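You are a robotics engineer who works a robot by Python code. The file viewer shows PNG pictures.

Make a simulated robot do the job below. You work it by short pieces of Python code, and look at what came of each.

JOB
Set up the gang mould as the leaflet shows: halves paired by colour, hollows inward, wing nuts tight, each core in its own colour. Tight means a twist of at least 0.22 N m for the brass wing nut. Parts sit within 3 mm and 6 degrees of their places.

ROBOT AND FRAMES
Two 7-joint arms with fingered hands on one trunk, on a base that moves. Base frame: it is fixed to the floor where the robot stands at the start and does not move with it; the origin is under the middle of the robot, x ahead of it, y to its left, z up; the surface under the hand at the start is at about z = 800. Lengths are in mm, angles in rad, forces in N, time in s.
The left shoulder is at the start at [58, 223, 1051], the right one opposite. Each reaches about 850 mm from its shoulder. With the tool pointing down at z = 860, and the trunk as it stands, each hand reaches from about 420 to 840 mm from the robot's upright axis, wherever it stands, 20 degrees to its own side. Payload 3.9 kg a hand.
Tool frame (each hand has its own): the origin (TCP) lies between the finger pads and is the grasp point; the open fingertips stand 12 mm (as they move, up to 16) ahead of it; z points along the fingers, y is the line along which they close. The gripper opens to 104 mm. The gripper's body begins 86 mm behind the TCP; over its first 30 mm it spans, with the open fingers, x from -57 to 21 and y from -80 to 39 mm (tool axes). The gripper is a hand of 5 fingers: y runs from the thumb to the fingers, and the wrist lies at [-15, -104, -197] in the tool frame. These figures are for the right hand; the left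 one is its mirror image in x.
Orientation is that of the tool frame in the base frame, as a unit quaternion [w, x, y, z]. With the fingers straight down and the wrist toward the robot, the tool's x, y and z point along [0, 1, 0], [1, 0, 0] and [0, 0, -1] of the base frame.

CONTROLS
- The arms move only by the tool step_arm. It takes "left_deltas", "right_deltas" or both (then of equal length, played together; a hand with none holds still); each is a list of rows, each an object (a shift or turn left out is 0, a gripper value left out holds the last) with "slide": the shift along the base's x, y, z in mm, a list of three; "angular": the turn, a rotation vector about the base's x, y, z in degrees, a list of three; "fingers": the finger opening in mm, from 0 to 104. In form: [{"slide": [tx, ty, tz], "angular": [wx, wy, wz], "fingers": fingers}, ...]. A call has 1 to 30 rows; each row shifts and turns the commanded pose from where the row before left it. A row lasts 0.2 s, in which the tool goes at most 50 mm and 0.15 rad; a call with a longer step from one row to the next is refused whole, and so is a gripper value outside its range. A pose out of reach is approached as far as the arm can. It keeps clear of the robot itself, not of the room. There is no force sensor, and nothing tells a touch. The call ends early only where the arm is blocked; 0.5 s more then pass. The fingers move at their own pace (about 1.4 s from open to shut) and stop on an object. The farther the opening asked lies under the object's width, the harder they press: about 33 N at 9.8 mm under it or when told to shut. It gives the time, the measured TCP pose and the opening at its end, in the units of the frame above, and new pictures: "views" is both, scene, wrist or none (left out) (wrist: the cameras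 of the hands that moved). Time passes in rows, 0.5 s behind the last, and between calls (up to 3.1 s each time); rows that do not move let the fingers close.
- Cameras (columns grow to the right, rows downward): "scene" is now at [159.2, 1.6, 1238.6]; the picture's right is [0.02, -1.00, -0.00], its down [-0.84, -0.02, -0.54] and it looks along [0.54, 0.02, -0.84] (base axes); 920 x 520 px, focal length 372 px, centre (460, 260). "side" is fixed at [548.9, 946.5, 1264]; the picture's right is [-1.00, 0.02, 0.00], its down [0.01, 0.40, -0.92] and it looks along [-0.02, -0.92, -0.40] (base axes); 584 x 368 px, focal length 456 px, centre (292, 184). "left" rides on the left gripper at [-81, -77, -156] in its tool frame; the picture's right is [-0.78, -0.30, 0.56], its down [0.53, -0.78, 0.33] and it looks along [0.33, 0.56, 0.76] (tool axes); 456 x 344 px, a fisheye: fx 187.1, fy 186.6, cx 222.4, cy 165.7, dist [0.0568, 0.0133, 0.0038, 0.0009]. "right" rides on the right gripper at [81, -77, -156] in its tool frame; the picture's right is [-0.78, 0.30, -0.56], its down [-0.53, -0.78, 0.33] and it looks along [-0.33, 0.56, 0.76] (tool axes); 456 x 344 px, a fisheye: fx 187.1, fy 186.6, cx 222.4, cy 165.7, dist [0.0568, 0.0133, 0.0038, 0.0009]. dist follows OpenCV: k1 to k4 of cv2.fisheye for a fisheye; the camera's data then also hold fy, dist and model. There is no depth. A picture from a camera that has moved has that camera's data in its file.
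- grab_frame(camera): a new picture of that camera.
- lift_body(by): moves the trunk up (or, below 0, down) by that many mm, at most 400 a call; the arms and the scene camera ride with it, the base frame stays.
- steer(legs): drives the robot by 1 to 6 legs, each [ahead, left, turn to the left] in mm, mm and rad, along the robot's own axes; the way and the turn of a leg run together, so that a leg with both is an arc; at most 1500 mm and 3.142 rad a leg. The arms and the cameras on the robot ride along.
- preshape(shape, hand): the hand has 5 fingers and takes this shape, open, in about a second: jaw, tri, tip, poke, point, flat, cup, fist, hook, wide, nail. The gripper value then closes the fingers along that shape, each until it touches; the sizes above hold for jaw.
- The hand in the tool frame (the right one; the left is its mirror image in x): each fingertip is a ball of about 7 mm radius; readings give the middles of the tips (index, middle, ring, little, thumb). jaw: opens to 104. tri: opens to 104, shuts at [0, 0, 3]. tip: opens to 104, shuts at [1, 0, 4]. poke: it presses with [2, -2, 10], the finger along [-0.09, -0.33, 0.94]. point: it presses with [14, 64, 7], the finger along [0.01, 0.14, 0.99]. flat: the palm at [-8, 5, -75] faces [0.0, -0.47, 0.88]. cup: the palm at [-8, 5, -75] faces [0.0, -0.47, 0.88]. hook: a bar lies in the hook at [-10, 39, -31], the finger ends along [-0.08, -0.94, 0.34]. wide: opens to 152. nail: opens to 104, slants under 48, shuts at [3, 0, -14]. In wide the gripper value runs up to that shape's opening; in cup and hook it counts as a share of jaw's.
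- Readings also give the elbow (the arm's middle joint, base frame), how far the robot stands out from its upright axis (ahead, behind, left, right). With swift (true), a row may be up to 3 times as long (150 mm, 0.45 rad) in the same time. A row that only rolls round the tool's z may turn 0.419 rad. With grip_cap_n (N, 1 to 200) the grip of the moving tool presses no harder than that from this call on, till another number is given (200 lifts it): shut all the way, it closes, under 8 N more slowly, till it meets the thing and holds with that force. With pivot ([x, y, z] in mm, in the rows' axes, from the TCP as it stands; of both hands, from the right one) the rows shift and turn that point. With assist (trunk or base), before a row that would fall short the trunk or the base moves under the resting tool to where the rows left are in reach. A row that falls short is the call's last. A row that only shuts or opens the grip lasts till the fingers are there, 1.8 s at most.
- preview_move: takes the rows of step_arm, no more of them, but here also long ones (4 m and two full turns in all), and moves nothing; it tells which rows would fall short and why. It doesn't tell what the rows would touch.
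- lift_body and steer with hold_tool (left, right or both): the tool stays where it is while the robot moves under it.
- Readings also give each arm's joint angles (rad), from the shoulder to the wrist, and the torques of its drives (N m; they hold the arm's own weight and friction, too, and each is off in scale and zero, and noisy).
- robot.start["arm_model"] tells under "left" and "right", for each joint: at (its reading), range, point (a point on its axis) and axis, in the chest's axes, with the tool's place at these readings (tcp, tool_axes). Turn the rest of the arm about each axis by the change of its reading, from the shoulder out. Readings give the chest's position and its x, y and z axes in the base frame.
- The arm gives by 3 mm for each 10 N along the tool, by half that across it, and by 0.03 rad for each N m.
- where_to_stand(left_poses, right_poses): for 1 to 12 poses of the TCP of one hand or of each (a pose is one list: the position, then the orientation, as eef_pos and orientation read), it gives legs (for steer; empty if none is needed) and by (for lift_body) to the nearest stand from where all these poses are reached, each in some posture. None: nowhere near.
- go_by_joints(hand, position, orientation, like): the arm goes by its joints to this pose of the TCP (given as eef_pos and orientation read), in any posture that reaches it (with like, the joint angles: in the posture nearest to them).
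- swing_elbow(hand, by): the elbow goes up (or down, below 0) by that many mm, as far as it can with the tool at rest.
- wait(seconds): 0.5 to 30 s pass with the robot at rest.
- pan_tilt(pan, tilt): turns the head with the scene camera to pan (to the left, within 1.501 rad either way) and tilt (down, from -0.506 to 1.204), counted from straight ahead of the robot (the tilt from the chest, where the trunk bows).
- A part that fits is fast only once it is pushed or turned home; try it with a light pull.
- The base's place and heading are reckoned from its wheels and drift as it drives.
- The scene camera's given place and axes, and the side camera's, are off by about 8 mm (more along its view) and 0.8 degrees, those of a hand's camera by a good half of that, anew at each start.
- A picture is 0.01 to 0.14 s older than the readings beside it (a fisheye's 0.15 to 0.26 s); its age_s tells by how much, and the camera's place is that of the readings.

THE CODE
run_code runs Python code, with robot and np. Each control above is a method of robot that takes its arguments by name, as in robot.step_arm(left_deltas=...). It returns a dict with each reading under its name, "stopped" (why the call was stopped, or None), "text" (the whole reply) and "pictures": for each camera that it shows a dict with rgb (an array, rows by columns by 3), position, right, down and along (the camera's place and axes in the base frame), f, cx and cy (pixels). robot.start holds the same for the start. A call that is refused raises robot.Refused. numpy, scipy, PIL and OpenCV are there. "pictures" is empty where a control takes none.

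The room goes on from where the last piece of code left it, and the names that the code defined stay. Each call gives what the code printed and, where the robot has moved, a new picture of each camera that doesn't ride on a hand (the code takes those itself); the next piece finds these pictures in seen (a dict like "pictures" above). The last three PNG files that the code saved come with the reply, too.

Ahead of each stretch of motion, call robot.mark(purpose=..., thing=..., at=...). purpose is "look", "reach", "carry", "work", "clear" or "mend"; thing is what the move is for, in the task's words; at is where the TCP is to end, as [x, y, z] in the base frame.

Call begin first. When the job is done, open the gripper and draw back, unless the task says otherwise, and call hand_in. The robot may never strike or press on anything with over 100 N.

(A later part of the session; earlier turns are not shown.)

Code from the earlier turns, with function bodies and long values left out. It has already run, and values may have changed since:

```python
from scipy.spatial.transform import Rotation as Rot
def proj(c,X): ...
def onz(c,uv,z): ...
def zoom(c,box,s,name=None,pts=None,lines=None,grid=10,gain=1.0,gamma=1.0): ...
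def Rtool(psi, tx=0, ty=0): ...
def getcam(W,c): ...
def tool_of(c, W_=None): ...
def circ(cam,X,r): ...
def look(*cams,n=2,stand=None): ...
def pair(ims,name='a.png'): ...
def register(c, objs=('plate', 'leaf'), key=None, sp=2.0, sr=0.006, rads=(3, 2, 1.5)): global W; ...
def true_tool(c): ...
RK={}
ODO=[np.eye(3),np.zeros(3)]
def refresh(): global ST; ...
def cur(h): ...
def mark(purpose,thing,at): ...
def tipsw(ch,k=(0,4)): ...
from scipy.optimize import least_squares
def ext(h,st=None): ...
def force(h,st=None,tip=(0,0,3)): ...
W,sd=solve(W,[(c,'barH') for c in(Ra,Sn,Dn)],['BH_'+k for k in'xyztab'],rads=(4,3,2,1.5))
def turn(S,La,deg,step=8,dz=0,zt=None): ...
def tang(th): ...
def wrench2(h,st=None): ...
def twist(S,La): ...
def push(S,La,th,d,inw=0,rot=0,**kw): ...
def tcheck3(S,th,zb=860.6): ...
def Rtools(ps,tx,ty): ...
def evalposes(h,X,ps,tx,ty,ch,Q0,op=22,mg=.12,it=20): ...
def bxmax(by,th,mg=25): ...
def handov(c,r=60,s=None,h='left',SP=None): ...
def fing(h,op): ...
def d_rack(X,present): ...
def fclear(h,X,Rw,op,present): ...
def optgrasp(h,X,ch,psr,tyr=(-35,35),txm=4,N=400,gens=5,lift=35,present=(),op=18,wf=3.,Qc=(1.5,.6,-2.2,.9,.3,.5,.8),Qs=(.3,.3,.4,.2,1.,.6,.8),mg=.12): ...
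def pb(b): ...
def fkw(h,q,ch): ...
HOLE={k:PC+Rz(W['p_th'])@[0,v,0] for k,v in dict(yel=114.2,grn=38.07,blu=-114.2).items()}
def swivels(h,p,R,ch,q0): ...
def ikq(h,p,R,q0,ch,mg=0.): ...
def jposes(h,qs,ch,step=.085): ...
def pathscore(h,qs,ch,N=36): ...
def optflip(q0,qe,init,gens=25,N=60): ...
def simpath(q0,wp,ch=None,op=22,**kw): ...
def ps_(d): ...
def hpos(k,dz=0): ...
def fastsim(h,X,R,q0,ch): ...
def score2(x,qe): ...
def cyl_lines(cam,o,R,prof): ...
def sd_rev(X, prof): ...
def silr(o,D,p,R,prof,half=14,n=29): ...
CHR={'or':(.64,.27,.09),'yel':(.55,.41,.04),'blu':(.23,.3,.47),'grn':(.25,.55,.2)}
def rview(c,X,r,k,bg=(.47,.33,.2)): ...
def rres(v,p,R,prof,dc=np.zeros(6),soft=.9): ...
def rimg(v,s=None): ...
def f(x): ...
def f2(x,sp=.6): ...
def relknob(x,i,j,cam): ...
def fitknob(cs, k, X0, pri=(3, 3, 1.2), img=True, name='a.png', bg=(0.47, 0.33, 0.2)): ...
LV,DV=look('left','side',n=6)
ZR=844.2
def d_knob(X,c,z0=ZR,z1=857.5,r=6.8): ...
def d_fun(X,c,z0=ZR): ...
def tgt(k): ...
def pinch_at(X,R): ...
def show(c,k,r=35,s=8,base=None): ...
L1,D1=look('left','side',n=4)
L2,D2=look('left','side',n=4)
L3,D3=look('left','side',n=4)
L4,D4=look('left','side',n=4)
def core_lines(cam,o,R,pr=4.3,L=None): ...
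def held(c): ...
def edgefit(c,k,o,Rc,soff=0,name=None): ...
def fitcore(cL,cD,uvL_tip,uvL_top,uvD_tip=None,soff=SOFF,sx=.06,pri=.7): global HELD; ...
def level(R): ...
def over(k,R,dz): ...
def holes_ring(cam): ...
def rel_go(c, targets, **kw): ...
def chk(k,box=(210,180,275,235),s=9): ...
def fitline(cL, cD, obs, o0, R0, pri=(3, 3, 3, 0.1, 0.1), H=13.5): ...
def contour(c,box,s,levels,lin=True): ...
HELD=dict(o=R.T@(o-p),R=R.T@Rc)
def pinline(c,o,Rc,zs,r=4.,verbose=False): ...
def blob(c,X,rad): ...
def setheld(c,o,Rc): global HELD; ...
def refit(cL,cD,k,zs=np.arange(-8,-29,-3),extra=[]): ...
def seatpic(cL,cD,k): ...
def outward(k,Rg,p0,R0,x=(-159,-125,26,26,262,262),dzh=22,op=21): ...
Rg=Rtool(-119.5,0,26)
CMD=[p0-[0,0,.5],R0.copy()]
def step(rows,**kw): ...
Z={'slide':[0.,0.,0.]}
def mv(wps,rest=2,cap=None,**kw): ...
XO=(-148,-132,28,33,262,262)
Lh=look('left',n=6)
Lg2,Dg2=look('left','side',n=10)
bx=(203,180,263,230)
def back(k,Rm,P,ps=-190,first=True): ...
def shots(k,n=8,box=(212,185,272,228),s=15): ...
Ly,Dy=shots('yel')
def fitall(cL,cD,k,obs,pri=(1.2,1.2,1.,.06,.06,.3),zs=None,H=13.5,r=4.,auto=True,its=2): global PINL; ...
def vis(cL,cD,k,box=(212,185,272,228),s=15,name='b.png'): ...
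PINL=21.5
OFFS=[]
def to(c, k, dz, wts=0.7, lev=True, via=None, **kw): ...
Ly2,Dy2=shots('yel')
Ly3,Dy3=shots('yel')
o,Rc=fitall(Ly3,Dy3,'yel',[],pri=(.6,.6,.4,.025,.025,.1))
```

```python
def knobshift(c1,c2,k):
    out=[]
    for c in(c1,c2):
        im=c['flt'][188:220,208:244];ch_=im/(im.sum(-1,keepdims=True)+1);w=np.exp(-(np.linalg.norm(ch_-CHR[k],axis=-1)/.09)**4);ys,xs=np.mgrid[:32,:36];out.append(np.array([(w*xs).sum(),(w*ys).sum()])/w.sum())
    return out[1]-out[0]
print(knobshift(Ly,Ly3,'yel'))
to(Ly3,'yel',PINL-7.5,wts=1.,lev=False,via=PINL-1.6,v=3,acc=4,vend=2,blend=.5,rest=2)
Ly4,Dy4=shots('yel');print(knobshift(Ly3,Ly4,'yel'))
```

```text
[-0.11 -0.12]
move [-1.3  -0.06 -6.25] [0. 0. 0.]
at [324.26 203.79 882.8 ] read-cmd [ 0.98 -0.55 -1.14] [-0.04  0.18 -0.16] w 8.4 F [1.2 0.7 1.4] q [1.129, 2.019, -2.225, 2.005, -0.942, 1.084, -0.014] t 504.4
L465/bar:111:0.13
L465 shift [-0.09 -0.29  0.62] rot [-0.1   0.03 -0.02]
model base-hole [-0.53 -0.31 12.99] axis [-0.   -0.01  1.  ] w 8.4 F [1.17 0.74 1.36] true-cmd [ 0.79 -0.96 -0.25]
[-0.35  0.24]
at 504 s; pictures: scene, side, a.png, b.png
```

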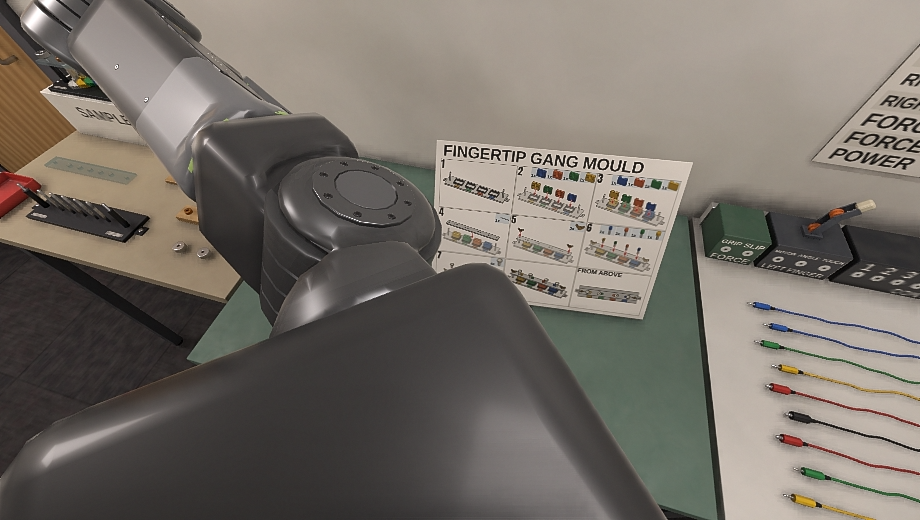

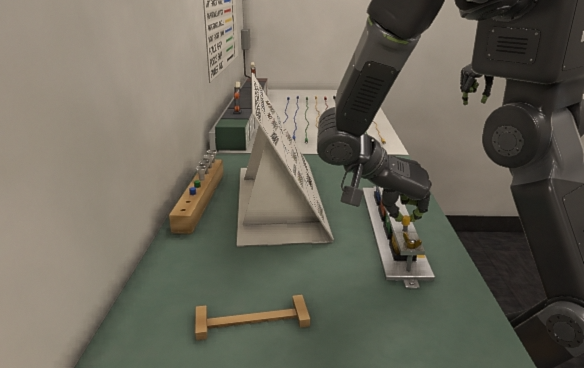

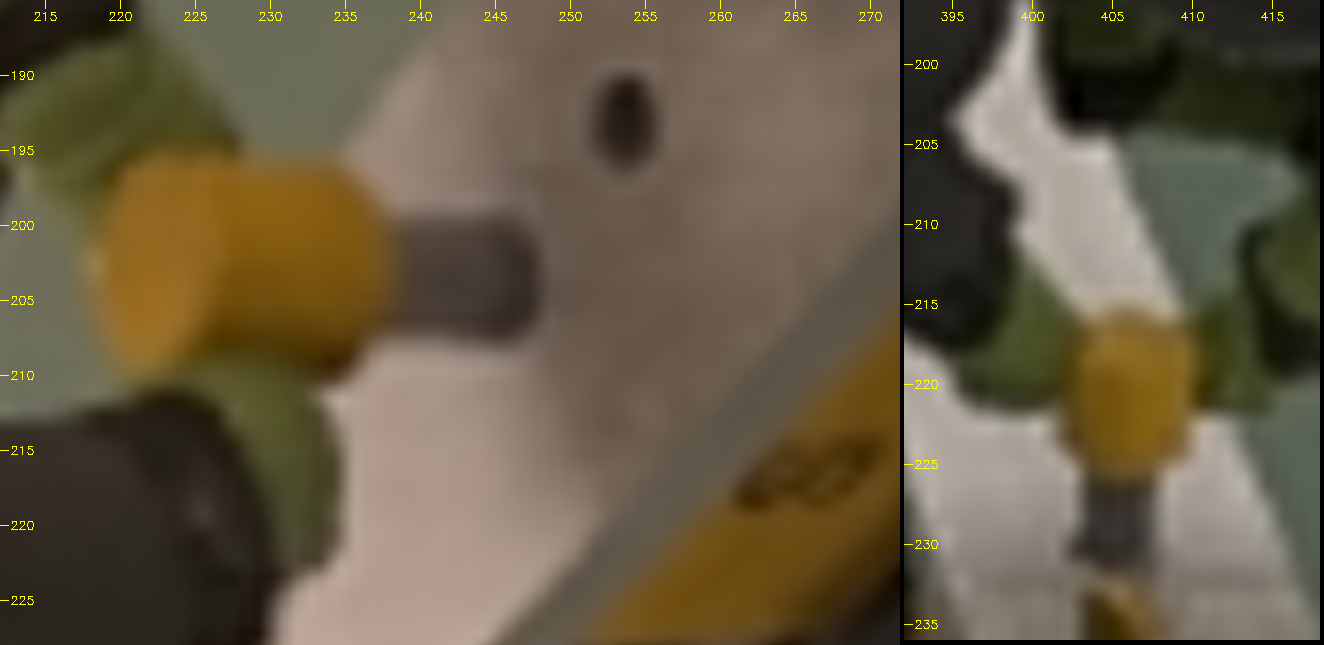

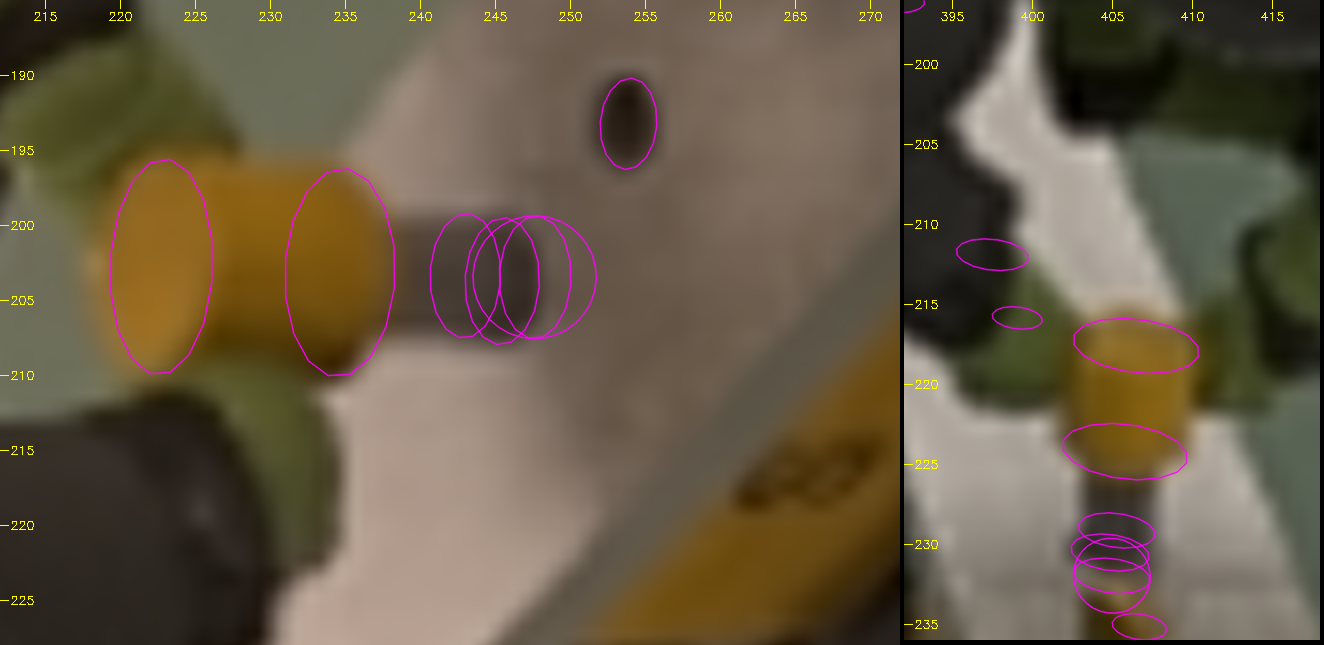

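```python
to(Ly4,'yel',1.0,wts=.6,lev=False,v=6,acc=4,vend=2.5,rest=1)
mark('clear','yellow core',CMD[0])
step([{'fingers':22.},Z])
Ly5,Dy5=look('left','side',n=6);register(Ly5,objs=('bar',),sp=1.5,sr=.004);seatpic(Ly5,Dy5,'yel');print(ST['left_width'],force('left'))
q0=np.array(ST['left_joint angles']);wp,Pg=outward('blu',Rg,CMD[0],CMD[1],XO);d=simpath(q0,wp+[(Pg,Rg)]);print(ps_(d))
```

```text
move [  0.79   0.14 -11.99] [0. 0. 0.]
at [322.9  201.24 871.15] read-cmd [-1.16 -3.24 -0.8 ] [-0.25  0.28 -0.16] w 7.0 F [3.6 4.  1.3] q [1.143, 1.976, -2.271, 1.977, -0.922, 1.049, -0.035] t 505.6
L467/bar:92:0.16
L467 shift [-0.11 -0.21  0.12] rot [-0.05  0.01 -0.06]
20.5 [2.3  0.92 2.68]
n 25 err 0.0 arm 18 leaf 54 wall 28 self 176 margin 0.22(j3) q [ 1.3   1.25 -2.21  0.89  0.07  0.85  0.53]
at 507 s; pictures: scene, side, a.png, b.png
```

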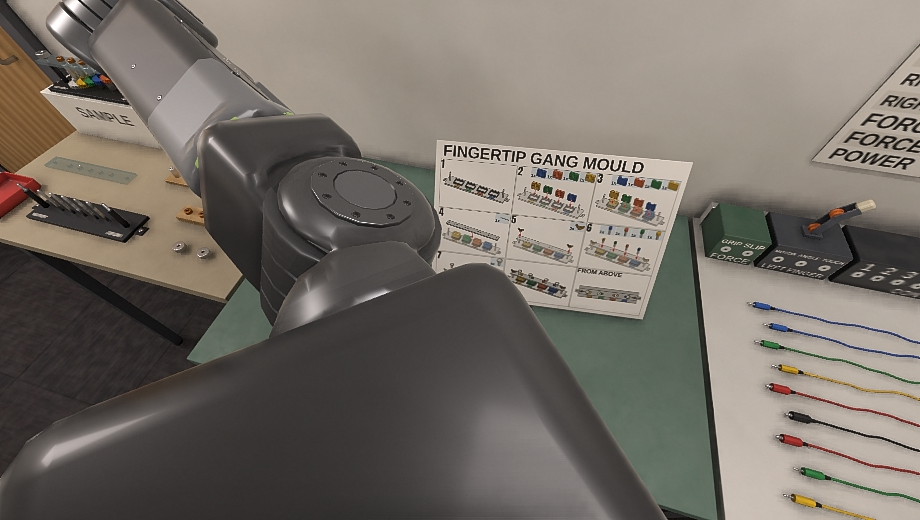

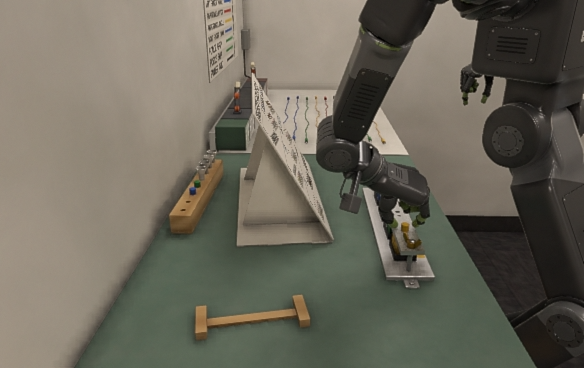

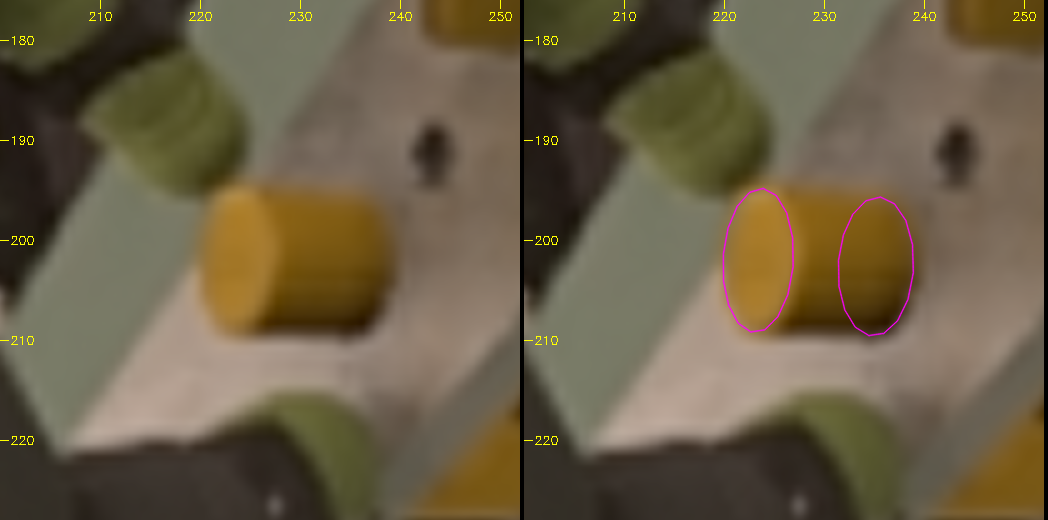

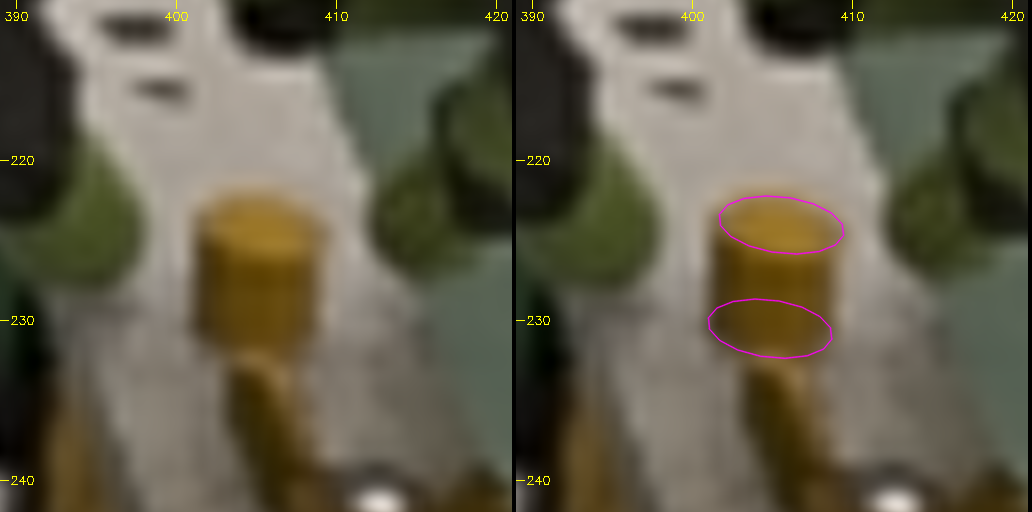

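```python
MID=np.array([-.6,-1.1,3.05])
def topc(c,k,guess,zc,name=None):
    # the knob's place from its silhouette, the hand's height being taken as zc; returns the offset from the pinch's middle (along tool x, tool y; level)
    p,R=tool_of(c);dz=p[2]-zc;X0=np.r_[guess[:2],ZR+dz]
    X=fitknob([c],k,X0,pri=(3,3,.01),img=name is not None,name=name or 'c.png');d=(X-(p+R@MID))[:2];ex=R[:2,0]/np.linalg.norm(R[:2,0]);ey=R[:2,1]/np.linalg.norm(R[:2,1]);print('   off x_t %.2f y_t %.2f'%(d@ex,d@ey));return d,X
topc(L3,'or',RK['or'],854.6);topc(L4,'or',RK['or'],854.6);topc(LV,'or',RK['or'],901.3);topc(LV,'yel',RK['yel'],901.3);topc(LV,'blu',RK['blu'],901.3);topc(LV,'grn',RK['grn'],901.3)
topc(Lh,'yel',RK['yel'],877.4);topc(Lg2,'yel',RK['yel'],856.1,'a.png');
```

```text
or base [753.2   88.59 843.95] sd [0.63 0.79 0.01]
   off x_t -2.22 y_t 0.75
or base [752.48  88.35 844.51] sd [0.56 0.67 0.01]
   off x_t -2.17 y_t 0.93
or base [754.45  87.58 843.92] sd [0.48 0.54 0.01]
   off x_t 5.44 y_t 2.06
yel base [751.47  46.62 843.92] sd [0.51 0.67 0.01]
   off x_t 22.93 y_t 39.26
blu base [749.15   4.15 843.92] sd [0.53 0.81 0.01]
   off x_t 41.74 y_t 77.44
grn base [746.16 -35.65 843.92] sd [0.7  1.2  0.01]
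   off x_t 58.65 y_t 113.63
yel base [751.49  45.99 844.95] sd [0.48 0.57 0.01]
   off x_t 0.03 y_t 0.49
yel base [750.61  45.85 844.3 ] sd [0.53 0.66 0.01]
   off x_t -3.07 y_t 1.06
at 507 s; pictures: a.png
```

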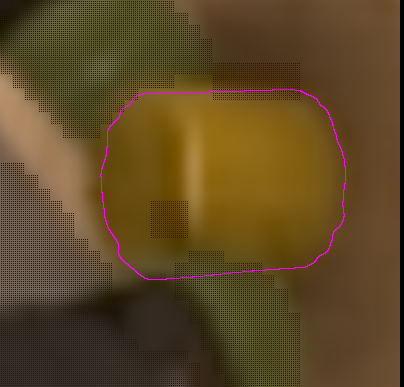

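```python
RK['blu'][:2]=(749.1,4.5);RK['grn'][:2]=(746.15,-35.8);AIM=np.array([-1.25,.6])
Rg=Rtool(-121,0,25.2)
def outward(k,Rg,p0,R0,x=XO,dzh=20,op=21):
    Pg=np.r_[RK[k][:2]+AIM,856.0] if k[0]!='f' else FG(k,Rg);zt=912 if k[0]!='f' else 925
    wp=[(p0+[0,0,36],R0,op),(p0+[22,14,62],R0,op),((500,x[4],942),Rtool(x[0],0,x[2]),op),((680,x[5],928),Rtool(x[1],0,x[3]),op),((735,135,zt+3),Rg,op),(np.r_[Pg[0]-2,Pg[1]+30,zt],Rg,op),(Pg+[0,0,dzh+16],Rg,op),(Pg+[0,0,dzh],Rg,op)]
    return wp,Pg
wp,Pg=outward('blu',Rg,CMD[0],CMD[1]);d=simpath(q0,wp+[(Pg,Rg)]);print(ps_(d),Pg)
assert d['arm']>18 and d['leaf']>25 and d['wall']>18
mark('reach','blue core',Pg)
mv(wp,f0=22,v=42,vend=8,rest=2)
Lh,Dh=look('left','side',n=6);d,X=topc(Lh,'blu',RK['blu'],CMD[0][2]-.1,'c.png');pair(show(Lh,'blu'));zoom(Dh,(165,155,220,210),14,'b.png');print('TCP-knob',(tool_of(Lh)[0]-X)[:2])
```

```text
n 24 err 0.0 arm 21 leaf 59 wall 23 self 177 margin 0.21(j3) q [ 1.3   1.23 -2.22  0.86  0.07  0.89  0.53] [747.85   5.1  856.  ]
at [748.88   5.67 875.13] read-cmd [ 1.03  0.57 -0.87] [-0.21  0.3  -0.27] w 18.9 F [0.3 0.8 0.3] q [1.335, 1.292, -2.157, 0.911, -0.058, 0.895, 0.609] t 512.5
blu base [750.16   4.21 843.43] sd [0.47 0.57 0.01]
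   off x_t 1.11 y_t 1.67
TCP-knob [-1.28  1.47]
at 513 s; pictures: scene, side, c.png, a.png, b.png
```

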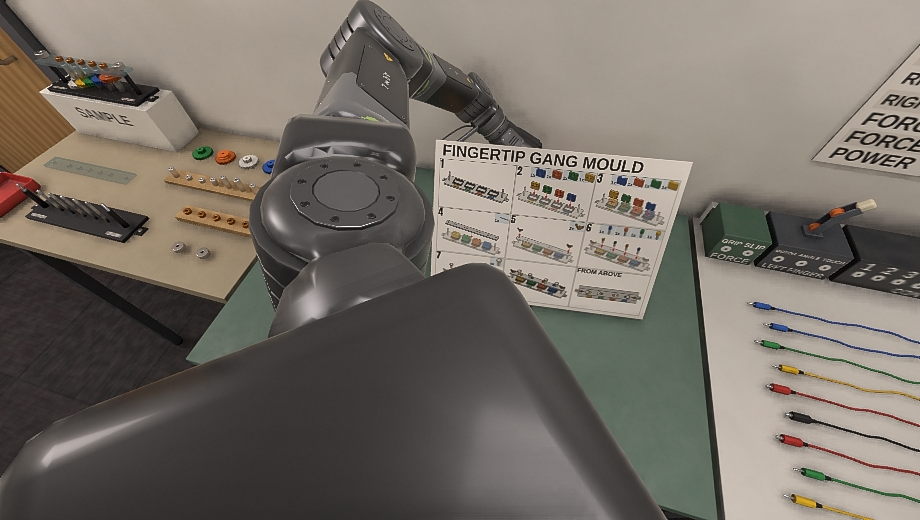

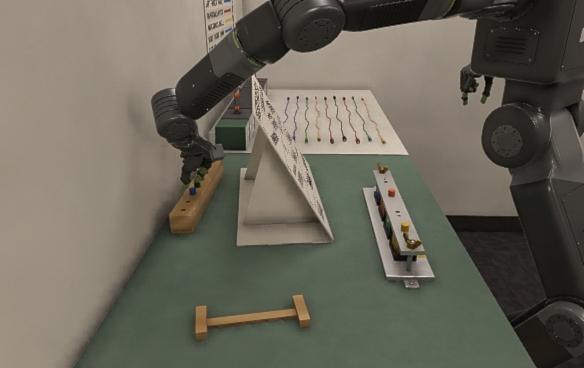

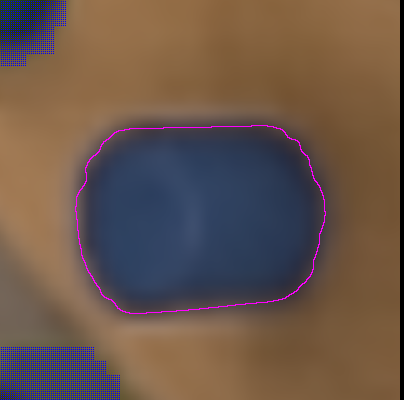

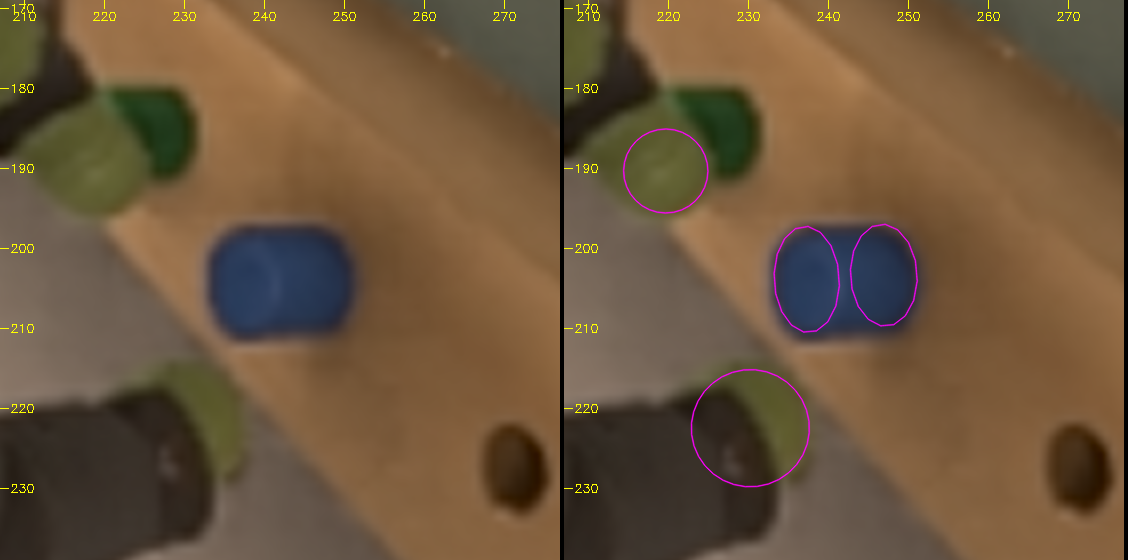

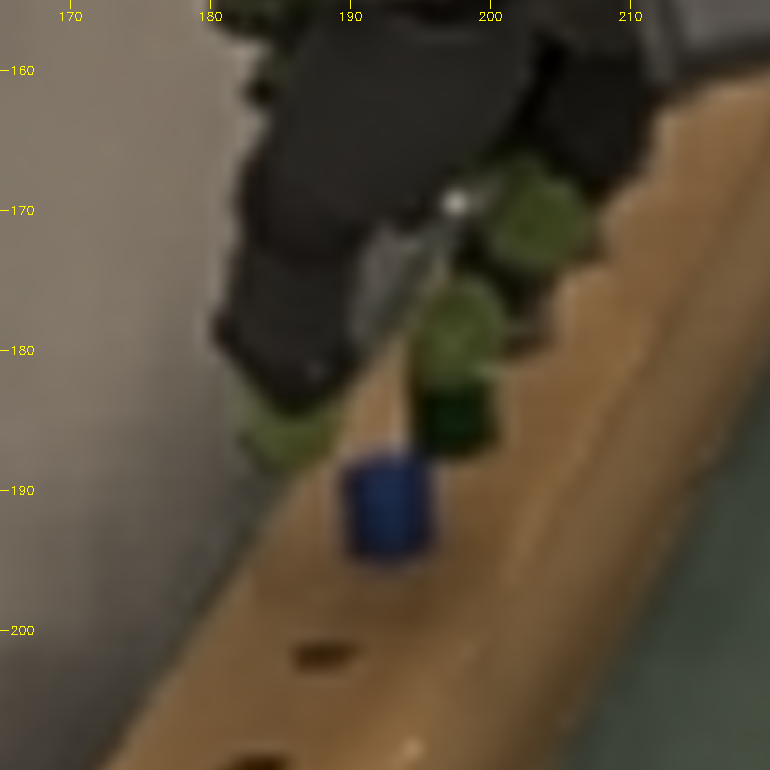

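```python
Pg=np.r_[CMD[0][:2]+[0,-.5],855.8]
mv([(Pg,Rg,21)],f0=22,v=12,acc=8,vend=3,rest=2)
La=look('left',n=6);d,X=topc(La,'blu',RK['blu'],CMD[0][2]-.1);print('TCP-knob',(tool_of(La)[0]-X)[:2])
assert np.linalg.norm((tool_of(La)[0]-X)[:2]-AIM)<2
step([{'fingers':0.},Z],grip_cap_n=9);print(ST['left_width'],force('left'),ST['left_fingertips'][0],ST['left_fingertips'][4])
Lg2,Dg2=look('left','side',n=6);bx=(203,180,248,230);pair([zoom(c,bx,9,gamma=.7,grid=5) for c in(L4,La,Lg2)]);zoom(Dg2,(175,165,210,205),20,'b.png',gamma=.7);
```

```text
at [748.35   4.49 855.66] read-cmd [ 0.5  -0.11 -0.14] [-0.15  0.17 -0.34] w 19.0 F [ 1.1 -0.  -3. ] q [1.251, 1.246, -2.131, 0.85, 0.01, 0.902, 0.557] t 513.7
blu base [748.7    6.32 844.16] sd [0.47 0.6  0.01]
   off x_t -1.41 y_t -0.66
TCP-knob [-0.35 -1.83]
Traceback (most recent call last):
  File "code234", line 5, in <module>
    assert np.linalg.norm((tool_of(La)[0]-X)[:2]-AIM)<2
           ^^^^^^^^^^^^^^^^^^^^^^^^^^^^^^^^^^^^^^^^^^^^
AssertionError
at 514 s; pictures: scene, side
```

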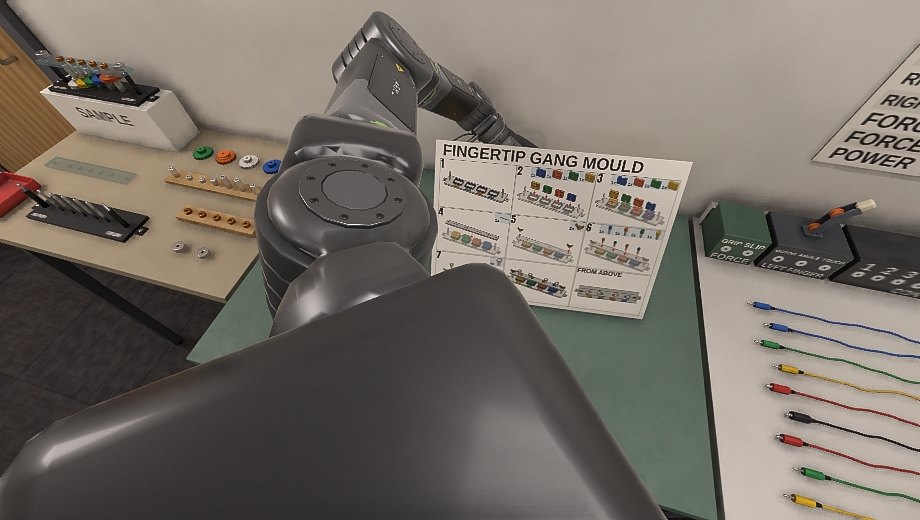

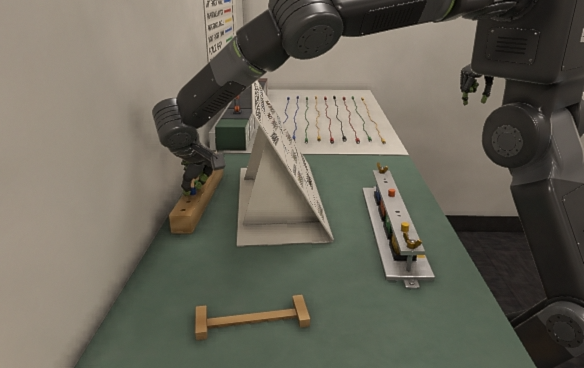

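```python
La,Da=look('left','side',n=8);bx=(203,180,248,230);pair([zoom(c,bx,9,gamma=.7,grid=5) for c in(L1,L3,La)])
pair([zoom(D1,(168,190,196,218),15,gamma=.7,grid=5),zoom(D3,(168,190,196,218),15,gamma=.7,grid=5),zoom(Da,(178,174,206,202),15,gamma=.7,grid=5)],'b.png')
print(ST['left_fingertips'][0],ST['left_fingertips'][4],ext('left',ST),ext('left',L2['st']),ext('left',Lh['st']))
for zc in(855.7,857):topc(La,'blu',RK['blu'],zc)
```

```text
[0.0, 17.8, 3.4] [0.8, -18.9, 2.6] [-0.27 -0.49 -0.25 -0.12 -0.55 -0.33  0.02] [-2.3  -0.63 -1.26 -0.02 -0.9  -0.59 -0.03] [ 0.31 -0.1   0.34 -0.64 -0.44 -0.06 -0.02]
blu base [748.69   6.32 844.16] sd [0.47 0.6  0.01]
   off x_t -1.41 y_t -0.66
blu base [749.53   4.94 842.86] sd [0.47 0.58 0.01]
   off x_t 0.02 y_t 0.09
at 514 s; pictures: a.png, b.png
```

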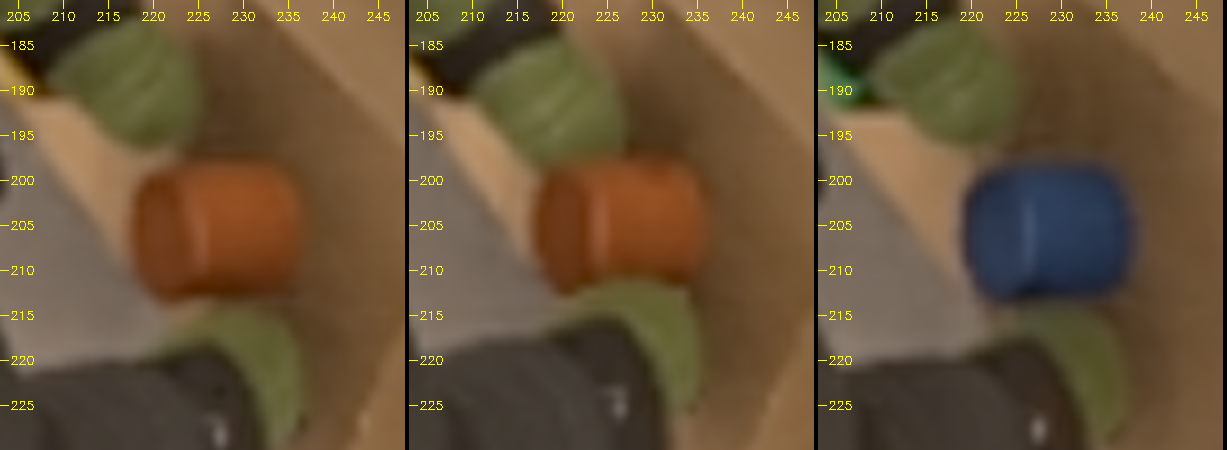

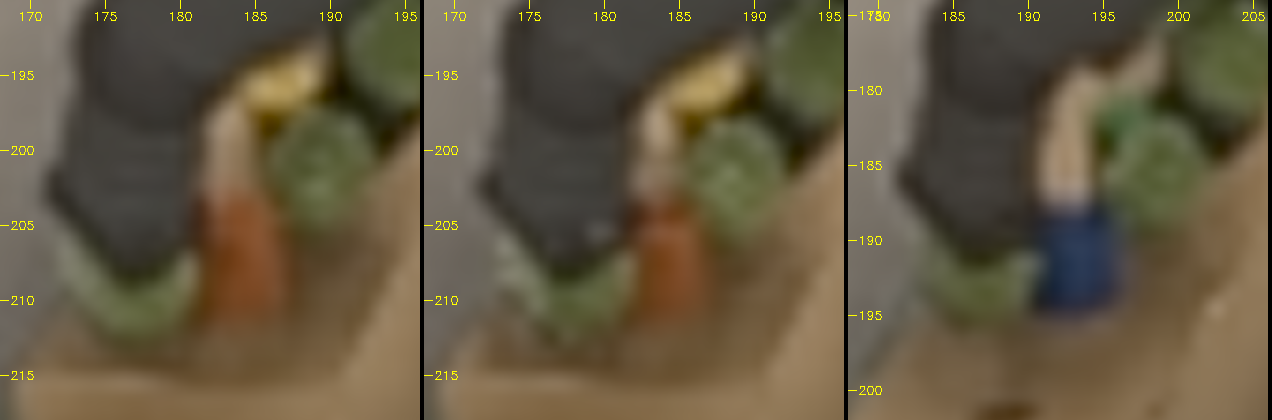

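```python
def sl(v,**k): return dict(slide=[float(a) for a in ODO[0].T@np.array(v,float)],**k)
step([sl((-1.55,.9,.6)),Z,{'fingers':0.},Z],grip_cap_n=9);print(ST['left_width'],force('left'),ST['left_fingertips'][0],ST['left_fingertips'][4],cur('left')[0]-CMD[0])
Lg2,Dg2=look('left','side',n=6);bx=(203,180,248,230);pair([zoom(c,bx,9,gamma=.7,grid=5) for c in(L4,La,Lg2)]);pair([zoom(D4,(168,190,196,218),19,gamma=.7,grid=5),zoom(Dg2,(178,174,206,202),19,gamma=.7,grid=5)],'b.png')
```

```text
5.0 [ 1.06  1.56 -2.69] [-0.8, 9.3, 4.6] [0.3, -18.1, 4.3] [ 0.27 -1.72  0.97]
at 515 s; pictures: scene, side, a.png, b.png
```

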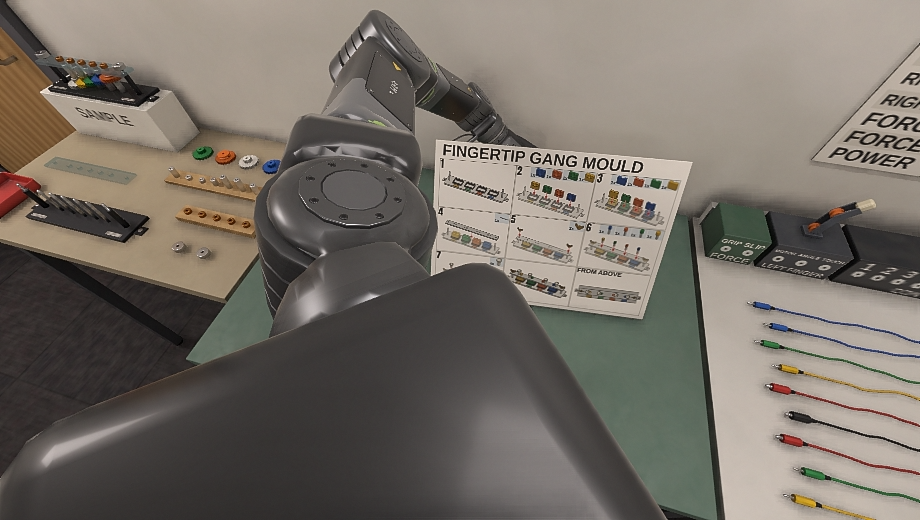

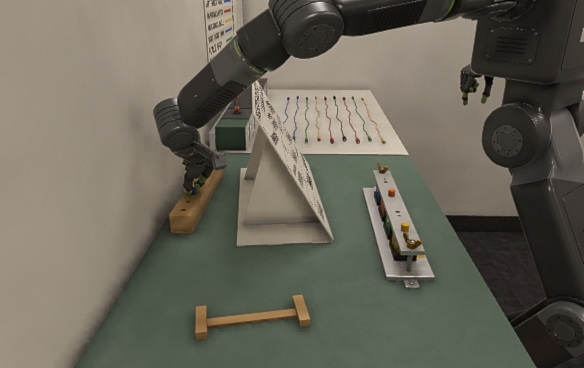

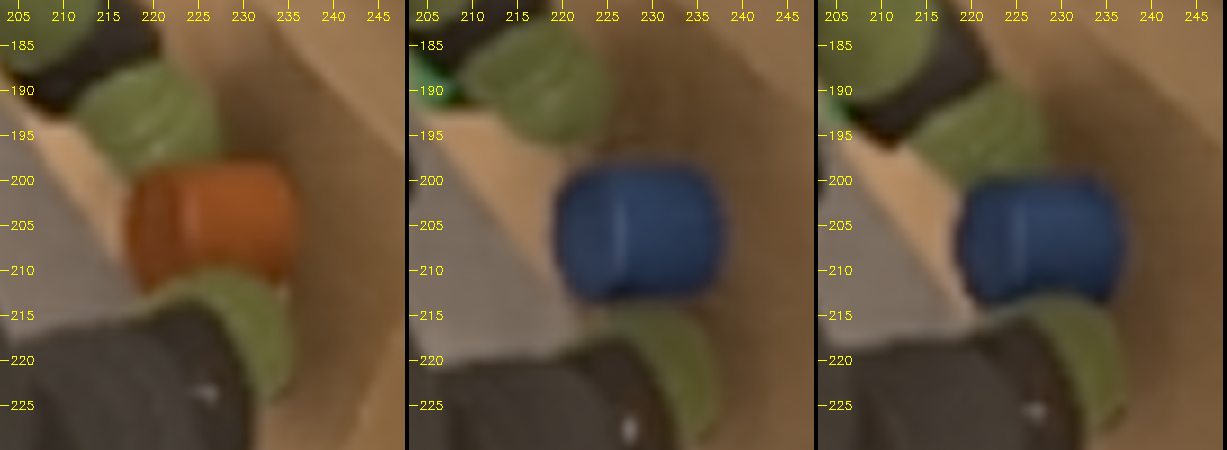

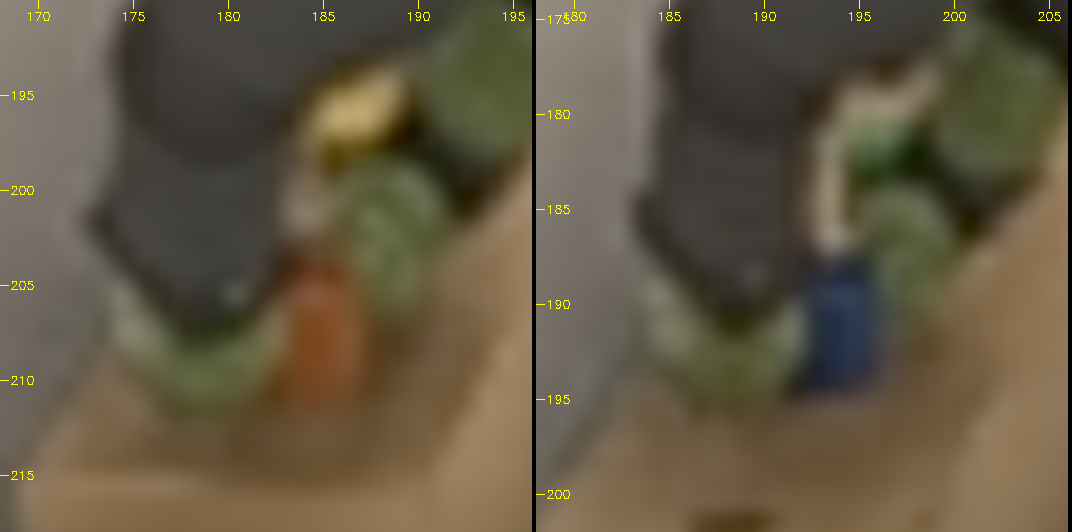

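```python
mark('carry','blue core',hpos('blu'))
mv([(CMD[0]+[0,0,22],CMD[1])],v=8,acc=3,vend=5,rest=2)
Lg3,Dg3=look('left','side',n=8);print(ST['left_fingertips'][0],ST['left_fingertips'][4])
bx=(203,180,263,230);pair([zoom(Lg2,bx,9,gamma=.7,grid=5),zoom(Lg3,bx,9,gamma=.7,grid=5)])
zoom(Dg3,(175,164,210,204),22,'b.png',gamma=.7,grid=5);
```

```text
at [746.69   4.42 877.59] read-cmd [ 0.39 -1.08 -0.81] [-0.23  0.14 -0.14] w 5.2 F [0.2 1.  0.7] q [1.351, 1.314, -2.147, 0.951, -0.094, 0.876, 0.63] t 517.2
[-1.5, 10.1, 5.2] [0.4, -15.0, 3.3]
at 517 s; pictures: scene, side, a.png, b.png
```

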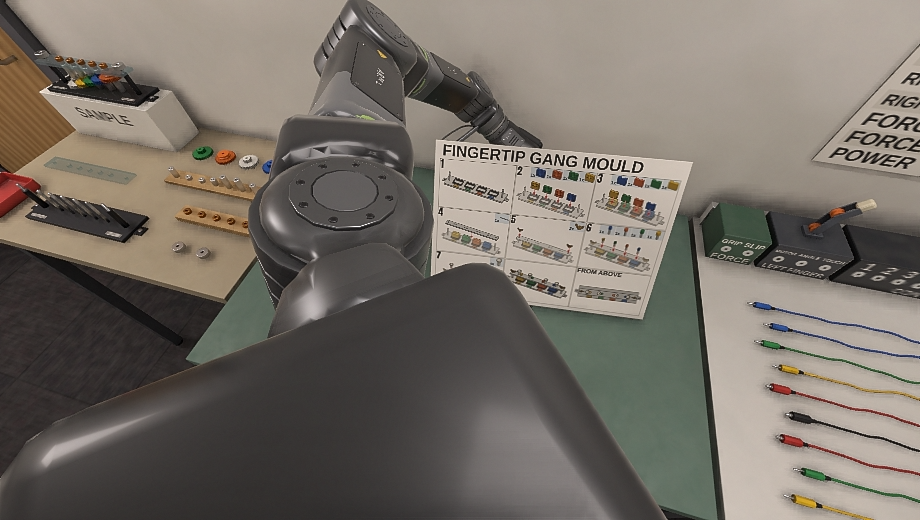

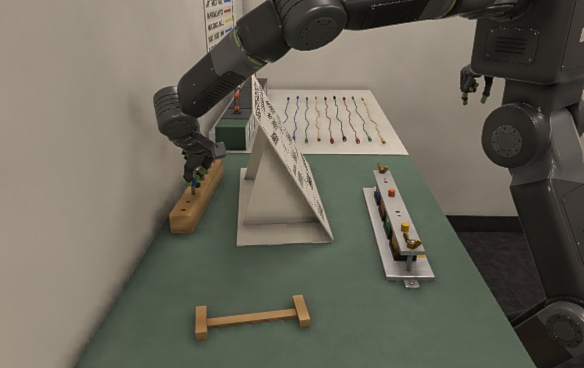

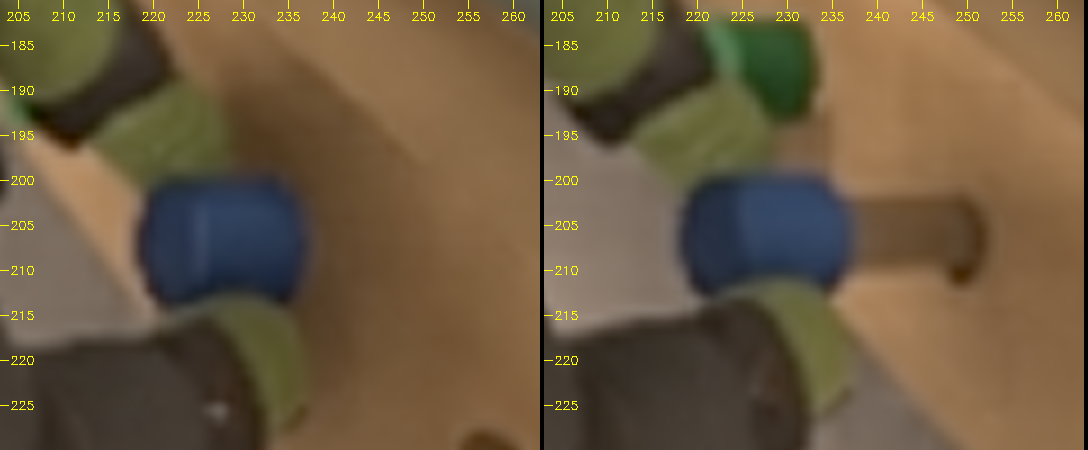

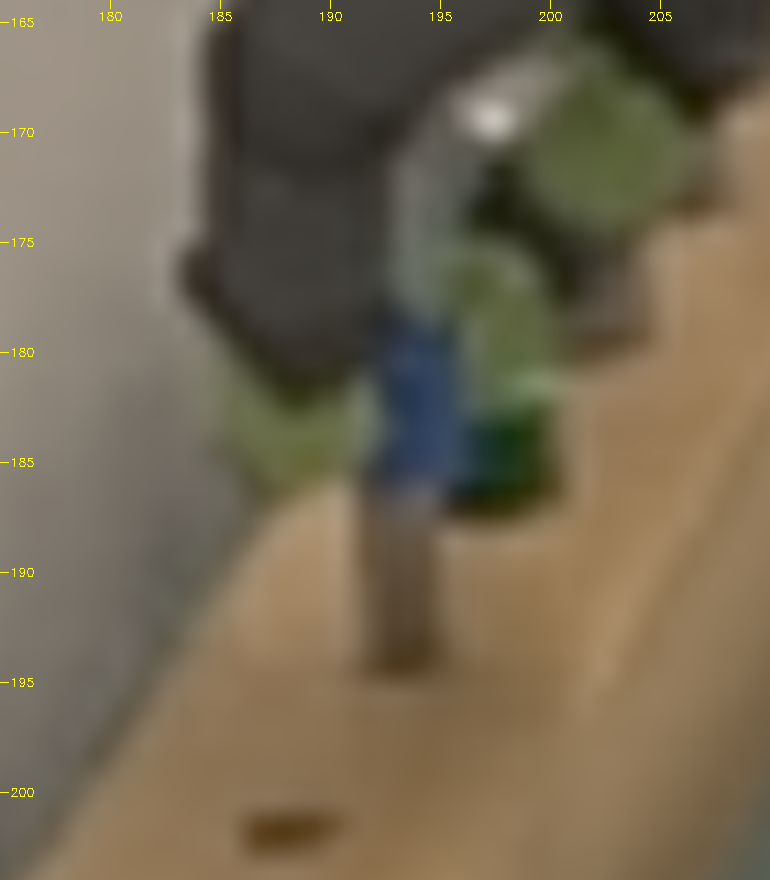

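```python
cam=getcam(W,Lg3);Hh=onz(cam,(249.3,206.8),ZR);print('rack hole',Hh)
PINL=37.
o0=Hh+[-.6,-.4,21.];o,Rc=fitline(Lg3,None,[('L','top',(221.9,206.6),.4),('L','line',(243,205.8),.3)],o0,np.eye(3),pri=(.7,.7,.7,.02,.02));print(o,Rc[:,2]);setheld(Lg3,o,Rc);print(HELD['o'],(tipsw(Lg3)-o)@Rc)
q0=np.array(ST['left_joint angles'])
def back(k,Rm,P,ps=-190):
    R=lambda s,ty=26:Rtool(s,0,ty);p=CMD[0];zt=(908 if k[0]!='f' else 925);wp=[(np.r_[p[:2],zt-2],CMD[1])]
    if p[1]<20:wp.append((np.r_[p[0]-1,p[1]+40,zt+12],CMD[1]))
    wp+=[((735,135,zt+13),CMD[1]),((680,262,zt+22),R(-122,24)),((490,262,zt+38),R((-119+ps)/2-8))]
    return wp+[(P+[12,16,20],Rm),(P,Rm)]
for ps in(-180,-190,-200):
    Rm=level(Rtool(ps,0,26));Pm=over('blu',Rm,46);wp=back('blu',Rm,Pm,ps);d=simpath(q0,wp,op=10);print(ps,ps_(d));print('   ',ps_(simpath(d['q'],[(over('blu',Rm,0),Rm)],op=10)))
```

```text
rack hole [749.89   6.12 844.2 ]
res [ 0.5  0.7  0.1 -0.9 -1.1  0.8  0.4 -0.2] sd [0.39 0.54 0.49 0.02 0.02]
[748.68   4.93 865.73] [-0.   -0.01  1.  ]
[-3.75 -1.52 11.34] [[-6.46 -9.57  6.67]
 [ 7.32 11.47  8.86]]
-180 n 25 err 0.0 arm 46 leaf 53 wall 25 self 177 margin 0.15(j4) q [ 1.12  1.63 -1.9   2.35 -1.2   0.69  0.99]
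    n 3 err 0.0 arm 113 leaf 106 wall 342 self 202 margin 0.21(j4) q [ 1.05  1.52 -1.97  2.24 -1.19  0.57  0.9 ]
-190 n 26 err 0.0 arm 45 leaf 53 wall 25 self 180 margin 0.20(j4) q [ 1.16  1.57 -1.89  2.3  -1.17  0.83  0.89]
    n 3 err 0.0 arm 104 leaf 89 wall 330 self 201 margin 0.25(j4) q [ 1.09  1.47 -1.96  2.2  -1.18  0.72  0.81]
-200 n 27 err 0.0 arm 45 leaf 53 wall 25 self 182 margin 0.23(j4) q [ 1.18  1.51 -1.88  2.26 -1.16  0.96  0.81]
    n 3 err 0.0 arm 99 leaf 73 wall 321 self 199 margin 0.29(j4) q [ 1.11  1.42 -1.93  2.16 -1.18  0.85  0.73]
at 517 s; pictures: none, as the robot has not moved
```

```python
Rm=level(Rtool(-194,0,26));Pm=over('blu',Rm,46);wp=back('blu',Rm,Pm,-194)
mark('carry','blue core',over('blu',Rm,0));OFFS=[]
mv(wp,v=40,blend=25,rest=2)
Lb,Db=shots('blu')
```

```text
at [312.14 -18.59 917.21] read-cmd [ 0.49 -0.19 -1.37] [0.13 0.43 0.05] w 5.2 F [ 1.3  0.3 -0.1] q [1.077, 1.548, -1.799, 2.283, -1.161, 0.88, 0.845] t 523.8
L478/bar:193:0.08
L478 shift [-2.45 -1.32  0.71] rot [-0.13  0.19 -0.02]
model base-hole [-2.47 -1.68 45.95] axis [ 0.01 -0.    1.  ] w 5.2 F [ 1.32  0.34 -0.13] true-cmd [-2.34 -1.68 -0.04]
at 524 s; pictures: scene, side, a.png, b.png
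```

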